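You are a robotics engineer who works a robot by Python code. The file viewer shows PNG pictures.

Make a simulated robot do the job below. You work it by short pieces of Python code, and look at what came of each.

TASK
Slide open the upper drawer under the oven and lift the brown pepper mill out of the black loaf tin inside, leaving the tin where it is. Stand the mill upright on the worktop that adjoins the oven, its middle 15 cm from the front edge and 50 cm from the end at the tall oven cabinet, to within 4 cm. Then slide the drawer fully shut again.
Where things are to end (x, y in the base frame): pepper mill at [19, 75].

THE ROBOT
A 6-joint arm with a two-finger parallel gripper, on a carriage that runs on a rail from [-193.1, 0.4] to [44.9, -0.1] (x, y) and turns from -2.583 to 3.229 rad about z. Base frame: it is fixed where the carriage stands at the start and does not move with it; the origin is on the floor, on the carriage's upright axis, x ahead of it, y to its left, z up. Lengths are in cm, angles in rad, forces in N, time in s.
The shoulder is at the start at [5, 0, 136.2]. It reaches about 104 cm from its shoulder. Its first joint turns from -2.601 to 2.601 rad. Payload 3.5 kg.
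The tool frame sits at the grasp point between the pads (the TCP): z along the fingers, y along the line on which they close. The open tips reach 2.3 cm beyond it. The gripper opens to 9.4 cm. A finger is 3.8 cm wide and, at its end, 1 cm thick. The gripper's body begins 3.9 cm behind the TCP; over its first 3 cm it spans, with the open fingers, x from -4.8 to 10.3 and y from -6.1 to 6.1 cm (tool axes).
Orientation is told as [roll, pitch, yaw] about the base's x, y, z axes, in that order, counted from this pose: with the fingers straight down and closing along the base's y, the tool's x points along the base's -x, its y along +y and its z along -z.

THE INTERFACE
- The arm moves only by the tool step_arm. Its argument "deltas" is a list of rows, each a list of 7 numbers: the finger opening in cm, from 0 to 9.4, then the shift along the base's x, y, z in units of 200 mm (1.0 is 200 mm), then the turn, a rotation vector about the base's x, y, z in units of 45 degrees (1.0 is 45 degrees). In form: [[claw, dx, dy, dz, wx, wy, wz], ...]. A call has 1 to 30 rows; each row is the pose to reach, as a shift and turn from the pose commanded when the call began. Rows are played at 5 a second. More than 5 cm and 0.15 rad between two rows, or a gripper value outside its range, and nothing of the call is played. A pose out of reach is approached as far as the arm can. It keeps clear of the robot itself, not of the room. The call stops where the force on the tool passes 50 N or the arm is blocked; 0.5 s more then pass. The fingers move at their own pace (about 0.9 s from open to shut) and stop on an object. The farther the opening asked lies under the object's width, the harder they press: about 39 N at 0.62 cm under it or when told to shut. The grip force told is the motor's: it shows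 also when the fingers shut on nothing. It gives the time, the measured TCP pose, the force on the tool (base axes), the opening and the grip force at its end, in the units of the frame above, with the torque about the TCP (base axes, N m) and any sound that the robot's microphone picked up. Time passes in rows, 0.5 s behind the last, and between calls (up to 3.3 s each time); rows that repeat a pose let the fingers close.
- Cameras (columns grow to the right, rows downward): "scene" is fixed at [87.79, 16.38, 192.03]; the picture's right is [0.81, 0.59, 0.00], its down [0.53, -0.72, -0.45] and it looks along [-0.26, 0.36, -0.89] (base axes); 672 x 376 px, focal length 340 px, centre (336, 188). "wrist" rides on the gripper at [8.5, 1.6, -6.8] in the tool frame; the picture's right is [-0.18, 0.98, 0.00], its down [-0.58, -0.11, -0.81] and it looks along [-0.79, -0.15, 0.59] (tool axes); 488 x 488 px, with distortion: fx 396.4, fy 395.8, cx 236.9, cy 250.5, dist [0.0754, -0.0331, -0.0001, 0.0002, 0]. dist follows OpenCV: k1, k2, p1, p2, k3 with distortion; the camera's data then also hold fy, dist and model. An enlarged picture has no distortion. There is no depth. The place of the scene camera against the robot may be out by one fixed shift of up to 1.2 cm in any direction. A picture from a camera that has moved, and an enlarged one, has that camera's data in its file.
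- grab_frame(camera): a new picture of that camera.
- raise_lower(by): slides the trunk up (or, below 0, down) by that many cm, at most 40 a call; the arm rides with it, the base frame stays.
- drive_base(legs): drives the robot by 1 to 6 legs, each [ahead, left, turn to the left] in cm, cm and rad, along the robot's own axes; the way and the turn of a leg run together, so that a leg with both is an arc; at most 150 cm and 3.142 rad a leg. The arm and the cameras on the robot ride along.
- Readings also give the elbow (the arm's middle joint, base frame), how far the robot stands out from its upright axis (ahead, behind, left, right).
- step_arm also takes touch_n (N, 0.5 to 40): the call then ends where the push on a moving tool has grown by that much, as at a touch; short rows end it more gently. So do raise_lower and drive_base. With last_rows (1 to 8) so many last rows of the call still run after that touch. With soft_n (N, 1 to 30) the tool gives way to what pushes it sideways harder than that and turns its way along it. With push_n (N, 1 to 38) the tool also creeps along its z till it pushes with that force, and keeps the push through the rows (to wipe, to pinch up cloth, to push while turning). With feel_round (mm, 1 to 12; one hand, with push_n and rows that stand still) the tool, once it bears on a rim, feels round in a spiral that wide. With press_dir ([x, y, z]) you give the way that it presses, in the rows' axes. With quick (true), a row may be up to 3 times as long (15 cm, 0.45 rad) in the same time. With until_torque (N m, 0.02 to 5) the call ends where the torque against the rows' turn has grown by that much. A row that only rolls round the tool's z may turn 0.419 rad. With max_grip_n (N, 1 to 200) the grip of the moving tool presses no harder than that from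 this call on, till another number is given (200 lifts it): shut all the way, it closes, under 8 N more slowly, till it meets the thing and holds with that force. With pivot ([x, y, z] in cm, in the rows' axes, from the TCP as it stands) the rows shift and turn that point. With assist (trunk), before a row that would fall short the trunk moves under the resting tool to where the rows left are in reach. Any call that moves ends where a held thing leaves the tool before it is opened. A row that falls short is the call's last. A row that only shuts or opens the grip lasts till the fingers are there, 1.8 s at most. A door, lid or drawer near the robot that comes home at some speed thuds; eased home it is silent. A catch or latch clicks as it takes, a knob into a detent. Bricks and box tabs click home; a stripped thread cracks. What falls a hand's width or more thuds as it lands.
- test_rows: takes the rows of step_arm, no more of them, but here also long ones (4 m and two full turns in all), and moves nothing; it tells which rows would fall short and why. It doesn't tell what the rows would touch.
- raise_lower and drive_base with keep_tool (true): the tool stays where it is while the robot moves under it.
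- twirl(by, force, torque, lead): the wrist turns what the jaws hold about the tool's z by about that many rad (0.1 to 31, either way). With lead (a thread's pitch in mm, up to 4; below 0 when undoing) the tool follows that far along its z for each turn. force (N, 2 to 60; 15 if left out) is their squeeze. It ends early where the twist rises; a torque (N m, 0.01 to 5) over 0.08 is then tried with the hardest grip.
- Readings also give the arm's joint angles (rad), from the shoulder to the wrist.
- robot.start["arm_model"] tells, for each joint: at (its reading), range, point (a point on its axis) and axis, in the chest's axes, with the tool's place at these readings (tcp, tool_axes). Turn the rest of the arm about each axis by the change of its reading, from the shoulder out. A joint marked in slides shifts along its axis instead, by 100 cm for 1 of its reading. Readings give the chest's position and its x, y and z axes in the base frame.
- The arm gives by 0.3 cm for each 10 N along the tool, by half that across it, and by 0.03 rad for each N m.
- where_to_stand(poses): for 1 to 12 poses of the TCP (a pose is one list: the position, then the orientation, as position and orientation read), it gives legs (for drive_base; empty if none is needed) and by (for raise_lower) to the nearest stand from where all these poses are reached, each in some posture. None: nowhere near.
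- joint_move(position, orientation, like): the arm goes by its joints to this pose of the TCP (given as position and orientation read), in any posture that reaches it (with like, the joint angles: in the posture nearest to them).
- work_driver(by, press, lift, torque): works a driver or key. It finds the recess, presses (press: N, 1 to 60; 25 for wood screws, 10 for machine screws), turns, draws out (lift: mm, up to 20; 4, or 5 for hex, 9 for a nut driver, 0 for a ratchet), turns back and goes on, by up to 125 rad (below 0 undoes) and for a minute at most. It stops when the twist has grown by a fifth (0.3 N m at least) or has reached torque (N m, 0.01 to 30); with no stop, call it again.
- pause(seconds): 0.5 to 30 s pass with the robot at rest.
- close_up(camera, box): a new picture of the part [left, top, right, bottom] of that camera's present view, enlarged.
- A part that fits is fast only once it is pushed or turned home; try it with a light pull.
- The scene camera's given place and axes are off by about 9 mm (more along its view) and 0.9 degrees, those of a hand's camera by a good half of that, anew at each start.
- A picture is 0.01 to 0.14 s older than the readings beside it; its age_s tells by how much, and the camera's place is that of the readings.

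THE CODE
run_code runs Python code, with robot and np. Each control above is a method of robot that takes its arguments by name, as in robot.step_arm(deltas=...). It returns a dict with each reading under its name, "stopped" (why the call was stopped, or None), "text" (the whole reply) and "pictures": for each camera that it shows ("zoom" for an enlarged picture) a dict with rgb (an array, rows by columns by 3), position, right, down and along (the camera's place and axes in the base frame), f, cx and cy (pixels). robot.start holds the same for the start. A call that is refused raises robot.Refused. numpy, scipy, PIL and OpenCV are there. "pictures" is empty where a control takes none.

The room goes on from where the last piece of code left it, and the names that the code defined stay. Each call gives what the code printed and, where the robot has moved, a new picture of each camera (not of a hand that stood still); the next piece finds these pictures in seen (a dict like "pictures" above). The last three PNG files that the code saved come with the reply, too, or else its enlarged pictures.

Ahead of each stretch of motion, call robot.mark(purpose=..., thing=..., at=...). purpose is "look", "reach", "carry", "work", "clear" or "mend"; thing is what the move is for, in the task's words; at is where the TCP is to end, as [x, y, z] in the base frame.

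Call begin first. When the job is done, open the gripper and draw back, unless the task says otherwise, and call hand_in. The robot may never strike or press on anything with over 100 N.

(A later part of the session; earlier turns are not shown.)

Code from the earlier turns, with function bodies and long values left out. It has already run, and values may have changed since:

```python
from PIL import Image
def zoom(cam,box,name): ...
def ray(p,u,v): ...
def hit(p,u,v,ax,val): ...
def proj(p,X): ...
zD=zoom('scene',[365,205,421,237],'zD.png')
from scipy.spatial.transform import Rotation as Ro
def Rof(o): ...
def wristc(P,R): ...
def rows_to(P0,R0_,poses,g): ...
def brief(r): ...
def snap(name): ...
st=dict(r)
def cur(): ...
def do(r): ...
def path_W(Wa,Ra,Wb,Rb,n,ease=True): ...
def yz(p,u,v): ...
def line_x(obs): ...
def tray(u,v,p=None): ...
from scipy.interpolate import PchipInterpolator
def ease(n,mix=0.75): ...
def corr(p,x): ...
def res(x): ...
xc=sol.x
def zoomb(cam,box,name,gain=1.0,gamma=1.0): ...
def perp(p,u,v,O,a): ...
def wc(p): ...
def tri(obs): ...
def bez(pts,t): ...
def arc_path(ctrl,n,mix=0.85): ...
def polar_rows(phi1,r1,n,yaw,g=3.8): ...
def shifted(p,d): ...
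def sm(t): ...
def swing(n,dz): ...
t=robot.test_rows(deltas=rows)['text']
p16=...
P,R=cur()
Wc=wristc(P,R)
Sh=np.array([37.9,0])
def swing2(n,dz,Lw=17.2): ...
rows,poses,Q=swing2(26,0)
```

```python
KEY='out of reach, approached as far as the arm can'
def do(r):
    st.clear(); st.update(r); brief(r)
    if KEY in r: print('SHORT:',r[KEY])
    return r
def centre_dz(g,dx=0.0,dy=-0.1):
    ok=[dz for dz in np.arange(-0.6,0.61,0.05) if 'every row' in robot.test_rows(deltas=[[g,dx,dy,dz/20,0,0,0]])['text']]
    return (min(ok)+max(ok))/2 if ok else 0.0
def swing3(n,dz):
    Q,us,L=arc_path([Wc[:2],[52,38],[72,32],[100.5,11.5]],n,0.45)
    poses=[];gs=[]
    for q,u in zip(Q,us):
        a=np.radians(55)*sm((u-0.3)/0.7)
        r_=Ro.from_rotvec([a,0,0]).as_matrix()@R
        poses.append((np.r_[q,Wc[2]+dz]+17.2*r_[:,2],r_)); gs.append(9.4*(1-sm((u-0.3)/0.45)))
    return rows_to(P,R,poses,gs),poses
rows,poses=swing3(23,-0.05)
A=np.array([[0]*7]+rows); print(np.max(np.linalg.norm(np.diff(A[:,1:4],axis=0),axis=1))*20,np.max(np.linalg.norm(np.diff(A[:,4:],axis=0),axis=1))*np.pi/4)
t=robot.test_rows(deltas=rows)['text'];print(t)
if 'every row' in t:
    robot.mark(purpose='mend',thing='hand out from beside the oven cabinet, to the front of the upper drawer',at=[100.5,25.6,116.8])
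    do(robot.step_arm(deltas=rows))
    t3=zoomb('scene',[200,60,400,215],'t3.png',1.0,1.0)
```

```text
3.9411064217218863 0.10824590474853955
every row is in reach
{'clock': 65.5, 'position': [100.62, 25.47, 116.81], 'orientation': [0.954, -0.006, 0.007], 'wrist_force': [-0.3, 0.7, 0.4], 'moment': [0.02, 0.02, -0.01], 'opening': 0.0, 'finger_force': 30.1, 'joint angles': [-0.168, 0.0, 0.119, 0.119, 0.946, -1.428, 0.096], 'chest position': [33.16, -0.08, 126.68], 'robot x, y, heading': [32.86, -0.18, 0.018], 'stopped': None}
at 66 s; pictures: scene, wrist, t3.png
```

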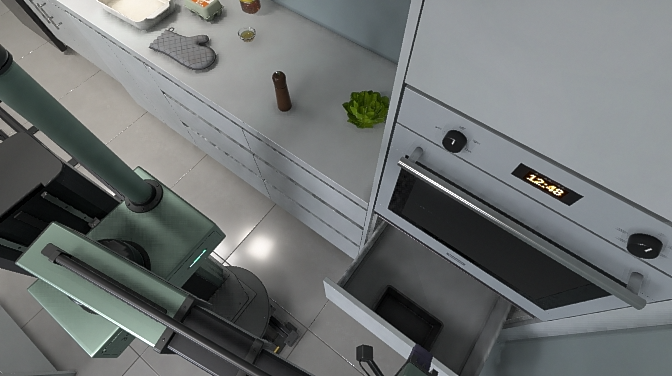

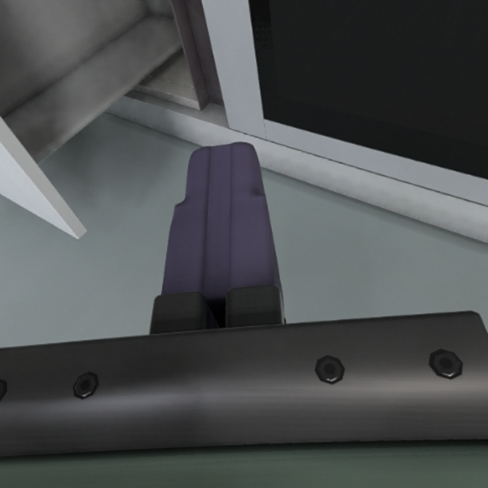

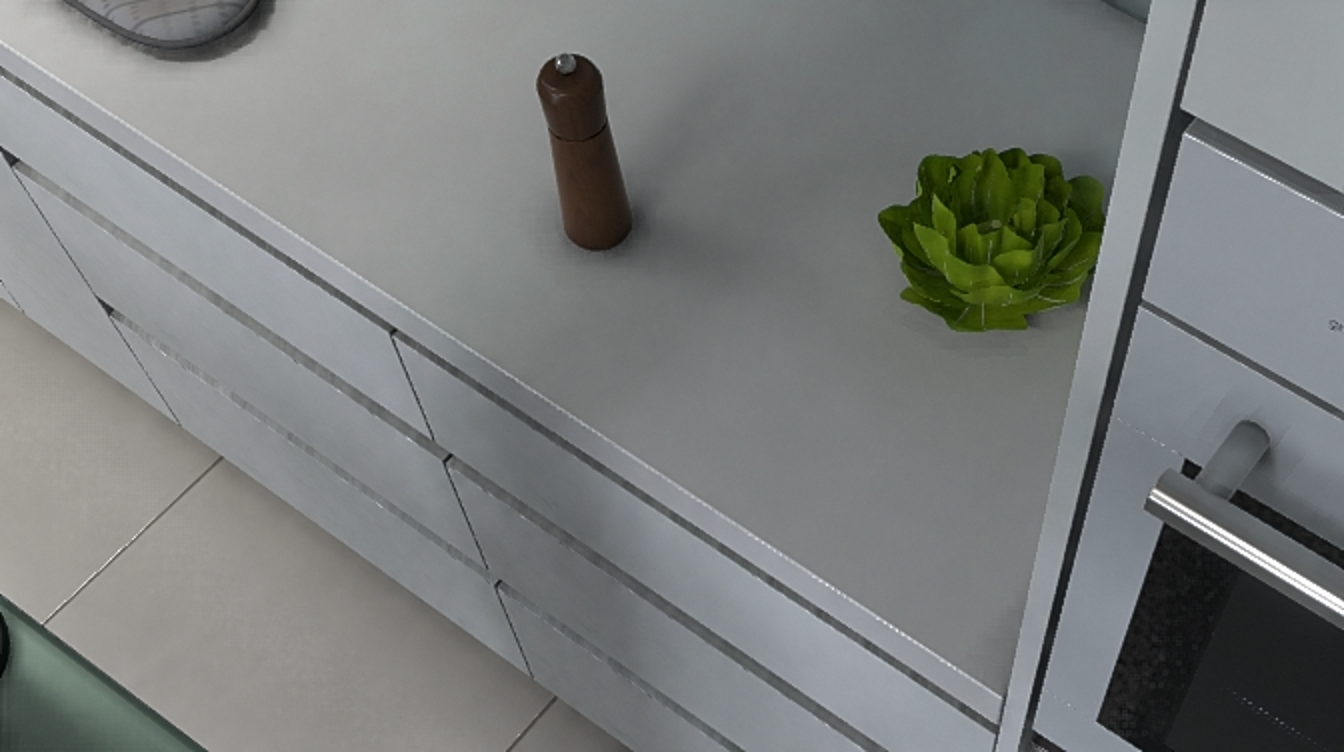

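```python
robot.mark(purpose='reach',thing='front of the upper drawer',at=[100.6,29.8,76.8])
do(robot.raise_lower(by=-40))
p17,q17=snap('prepush')
u1=zoomb('scene',[310,220,560,376],'u1.png',1.2,0.9)
P,R=cur()
dzc=centre_dz(0,0,0.1); print(dzc)
k=[0,3,6,10,15,19,22]; f=PchipInterpolator(k,[P[1],28.9,31.2,38,49.5,55,56.3])
rows=[[0,0,float(f(i)-P[1])/20,dzc/20,0,0,0] for i in range(1,23)]
print(np.round([f(i) for i in range(23)],1)); print(robot.test_rows(deltas=rows)['text'])
```

```text
{'clock': 70.4, 'position': [100.59, 25.5, 76.79], 'orientation': [0.954, -0.006, 0.007], 'wrist_force': [-0.1, -0.5, 0.6], 'moment': [0.01, 0.0, 0.01], 'opening': 0.0, 'finger_force': 30.3, 'joint angles': [-0.169, 0.0, 0.119, 0.119, 0.946, -1.428, 0.098], 'chest position': [33.14, -0.01, 86.7], 'robot x, y, heading': [32.86, -0.18, 0.018], 'stopped': None}
-0.04999999999999949
[25.5 26.8 27.9 28.9 29.7 30.3 31.2 32.5 34.1 36.  38.  40.2 42.6 45.2
 47.5 49.5 51.2 52.8 54.1 55.  55.6 56.1 56.3]
every row is in reach
at 70 s; pictures: scene, wrist, u1.png
```

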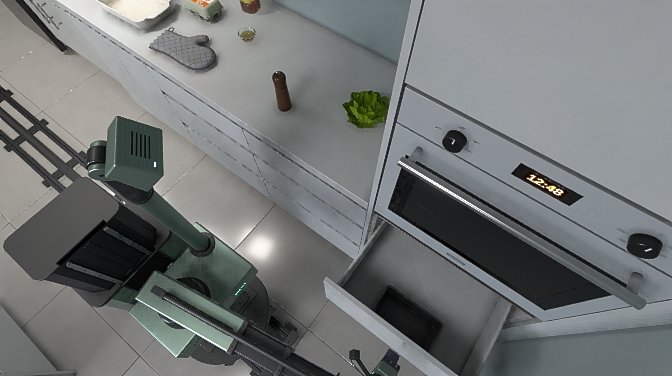

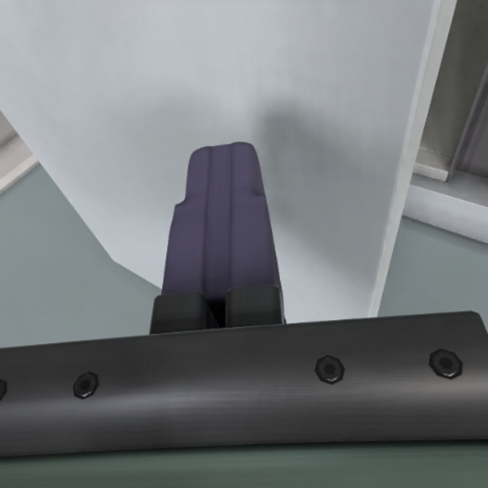

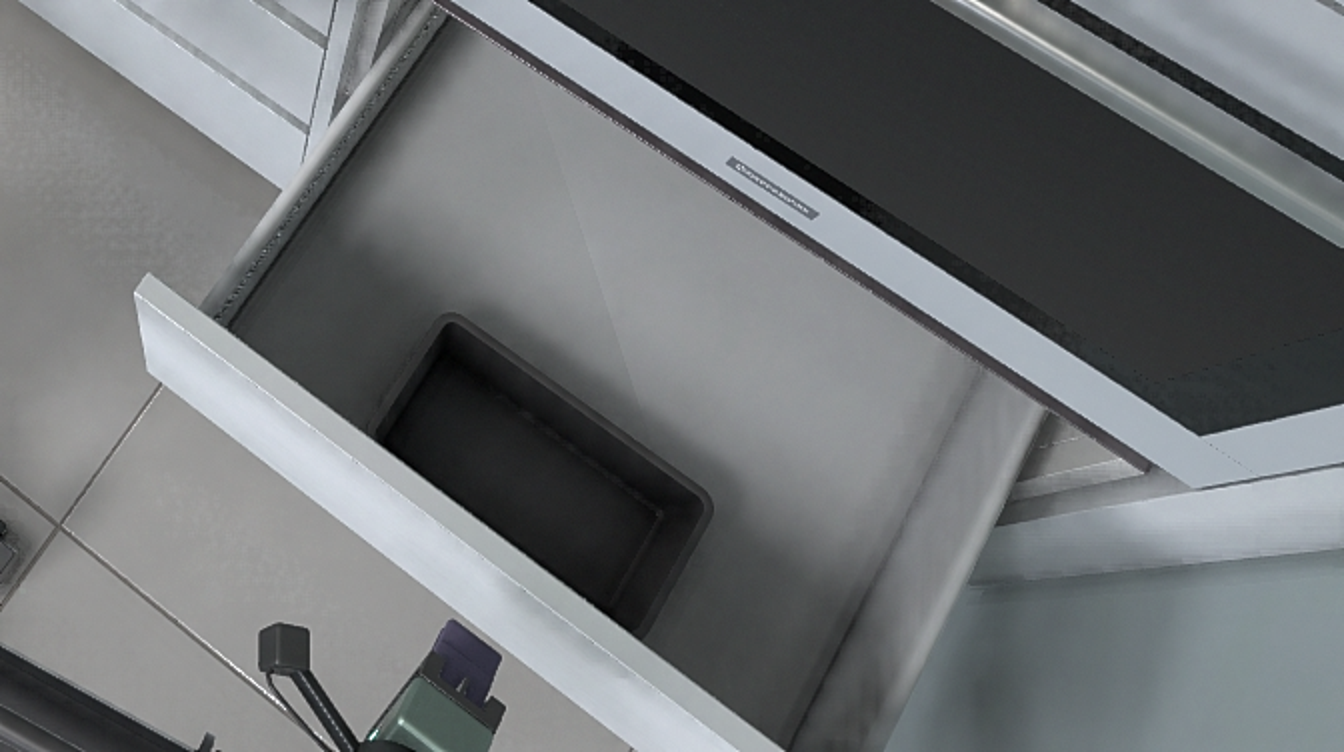

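```python
e=[hit(wc(p17),u,v,2,78.95) for u,v in [(436,0),(410,150)]]; print(e)
if abs(e[0][1]-32.3)<1.5:
    robot.mark(purpose='work',thing='upper drawer under the oven',at=[100.6,58,76.8])
    do(robot.step_arm(deltas=rows))
    p18,q18=snap('pushed')
    v1=zoom('scene',[330,190,442,253],'v1.png')
    v2=zoom('scene',[450,290,562,353],'v2.png')
```

```text
[array([97.09, 32.79, 78.95]), array([102.54,  33.54,  78.95])]
{'clock': 75.2, 'position': [100.57, 56.25, 76.88], 'orientation': [0.952, -0.004, 0.009], 'wrist_force': [-0.7, -0.5, -0.6], 'moment': [-0.01, 0.0, -0.02], 'opening': 0.0, 'finger_force': 30.6, 'joint angles': [-0.581, 0.0, 0.178, 0.178, 0.862, -1.101, 0.365], 'chest position': [33.13, -0.01, 86.73], 'robot x, y, heading': [32.86, -0.18, 0.018], 'stopped': None}
v1.png {'position': array([ 87.79,  16.38, 192.03]), 'right': array([0.8091, 0.5877, 0.    ]), 'down': array([ 0.5253, -0.7232, -0.4484]), 'along': array([-0.2635,  0.3628, -0.8938]), 'f': 2028.8, 'cx': 37.6, 'cy': -11.9, 'age_s': 0.031, 'rgb': (376, 672, 3)}
v2.png {'position': array([ 87.79,  16.38, 192.03]), 'right': array([0.8091, 0.5877, 0.    ]), 'down': array([ 0.5253, -0.7232, -0.4484]), 'along': array([-0.2635,  0.3628, -0.8938]), 'f': 2028.8, 'cx': -678.6, 'cy': -608.8, 'age_s': 0.031, 'rgb': (376, 672, 3)}
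at 75 s; pictures: scene, wrist, v1.png, v2.png
```

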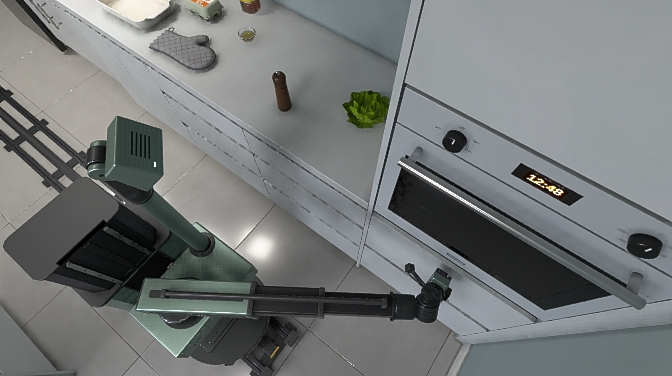

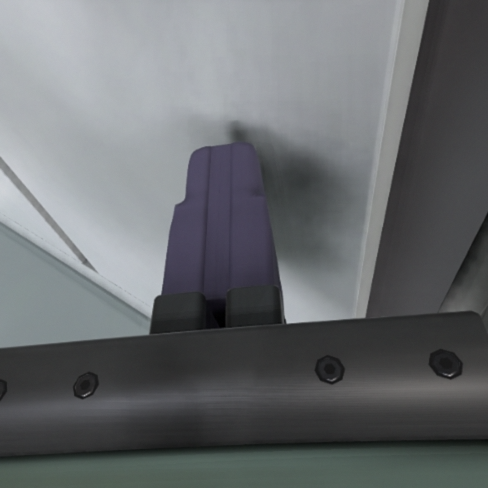

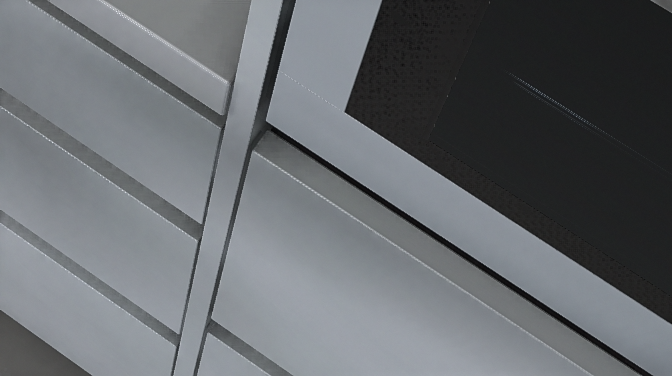

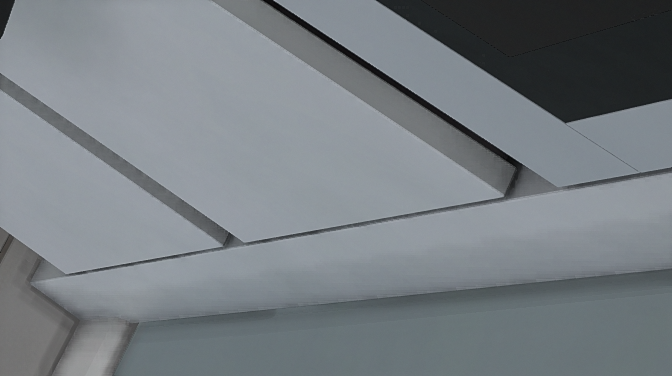

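```python
v3=zoom('scene',[365,205,421,237],'v3.png')
from scipy.ndimage import gaussian_filter1d
def edge(z,u,v0,v1):
    g=z['rgb'][v0:v1,u-2:u+3].astype(float).mean((1,2)); d=np.abs(gaussian_filter1d(g,1.2,order=1)); return v0+int(np.argmax(d))
ds=[]
for u in (150,250,350):
    vc=int(121+(u-90)*0.665)
    a,b=edge(zD,u,vc-25,vc+25),edge(v3,u,vc-25,vc+25); ds.append(b-a); print(u,a,b)
print('px per cm of opening',proj(zD,[75,59.4,80])-proj(zD,[75,60.4,80]))
Image.fromarray(np.vstack([zD['rgb'],v3['rgb']])).save('cmp.png')
if max(abs(d) for d in ds)<=3:
    dzc=centre_dz(0,0,-0.1)
    us=ease(10,0.8)
    rows=[[9.4*float(sm((u-0.15)/0.7)),0,-18*u/20,dzc/20,0,0,0] for u in us]
    t=robot.test_rows(deltas=rows)['text'];print(t)
    if 'every row' in t:
        robot.mark(purpose='clear',thing='upper drawer under the oven',at=[100.6,38.3,76.8])
        do(robot.step_arm(deltas=rows))
```

```text
v3.png {'position': array([ 87.79,  16.38, 192.03]), 'right': array([0.8091, 0.5877, 0.    ]), 'down': array([ 0.5253, -0.7232, -0.4484]), 'along': array([-0.2635,  0.3628, -0.8938]), 'f': 3994.1, 'cx': -333.8, 'cy': -199.8, 'age_s': 0.031, 'rgb': (376, 672, 3)}
150 158 158
250 224 224
350 291 290
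px per cm of opening [-18.12663701  25.44031478]
every row is in reach
{'clock': 78.3, 'position': [100.48, 38.43, 76.77], 'orientation': [0.955, 0.0, 0.008], 'wrist_force': [-0.1, 0.8, -0.3], 'moment': [0.01, 0.02, 0.02], 'opening': 9.4, 'finger_force': 0.1, 'joint angles': [-0.358, 0.0, 0.136, 0.136, 0.922, -1.276, 0.218], 'chest position': [33.13, -0.01, 86.73], 'robot x, y, heading': [32.86, -0.18, 0.018], 'stopped': None}
at 78 s; pictures: scene, wrist, v3.png, cmp.png
```

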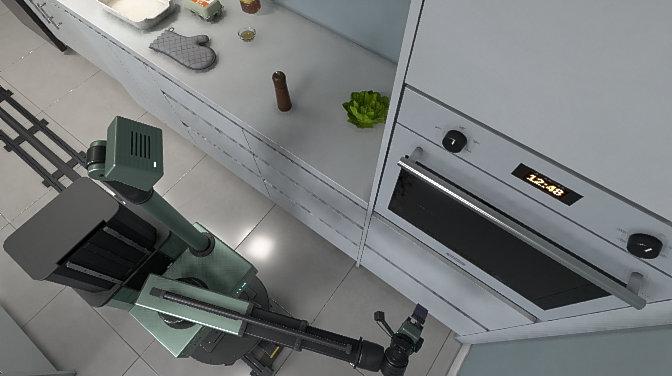

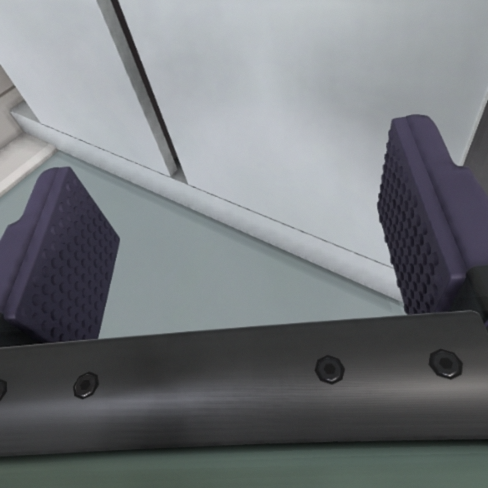

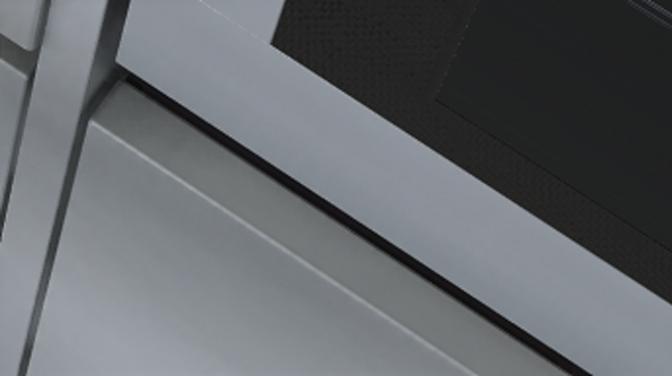

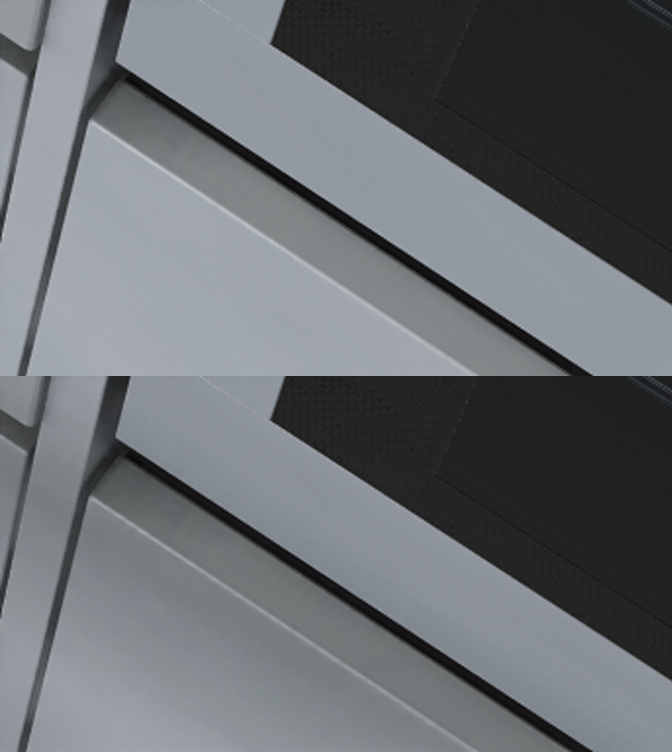

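```python
x1=zoomb('scene',[255,62,310,120],'x1.png',1.2,0.9); X1=corr(x1,xc)
im=x1['rgb'].astype(int); m=(im[...,0]-im[...,2]>14)&(im[...,0]>im[...,1]+8)
ys,xs=np.nonzero(m); print(xs.min(),xs.max(),ys.min(),ys.max())
b=proj(X1,[19,74.8,87.4]); print('expected base px',b,'expected knob px',proj(X1,[19,74.8,104.7]))
row=int(b[1]); xr=xs[ys==row]; c=(xr.min()+xr.max())/2
B=hit(X1,c,b[1],2,87.4); print('base',B,'from front',B[1]-59.7,'from end',68.5-B[0])
print('near rim',hit(X1,xs[ys==ys.max()].mean(),ys.max(),2,87.4))
```

```text
269 385 61 320
expected base px [351.75444074 284.44453095] expected knob px [306.29499367  68.56616436]
base [18.57 74.49 87.4 ] from front 14.789999999999992 from end 49.93
near rim [20.54 72.6  87.4 ]
at 78 s; pictures: x1.png
```

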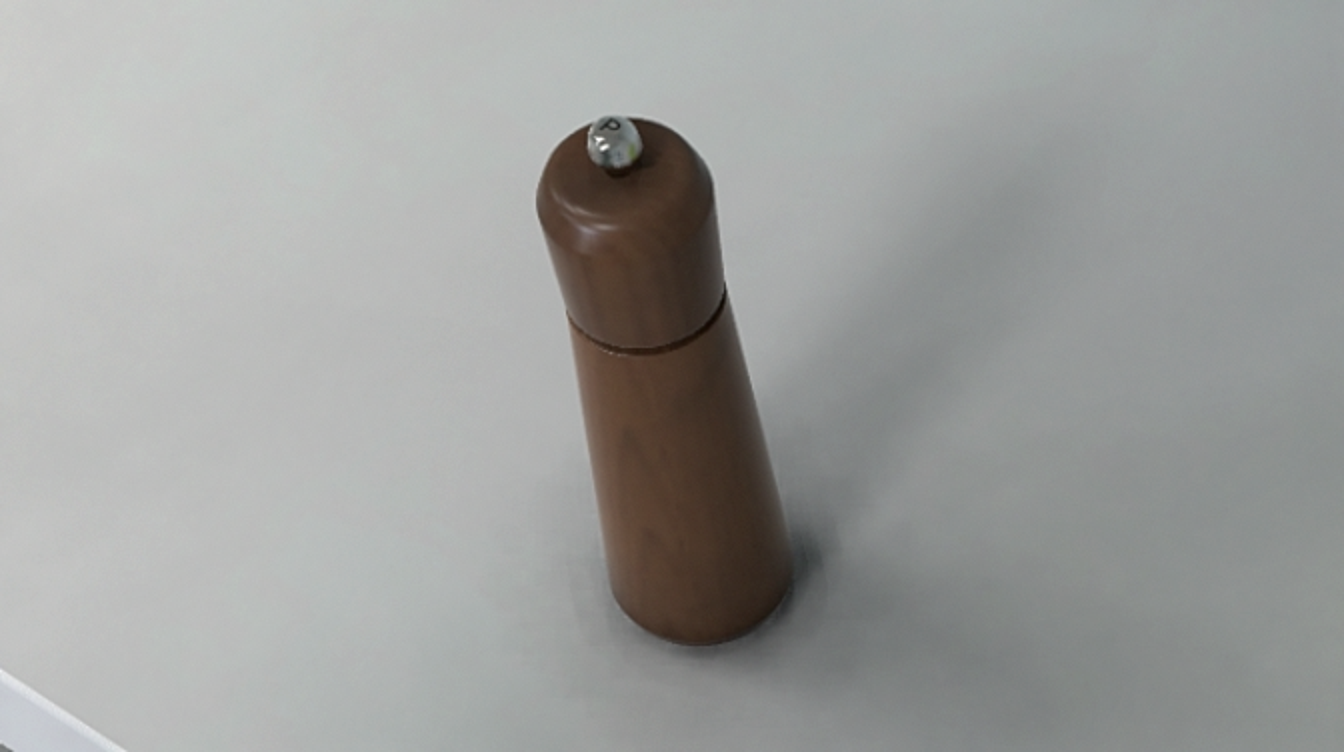

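Request:
hand_in()

```text
Handed in.
```

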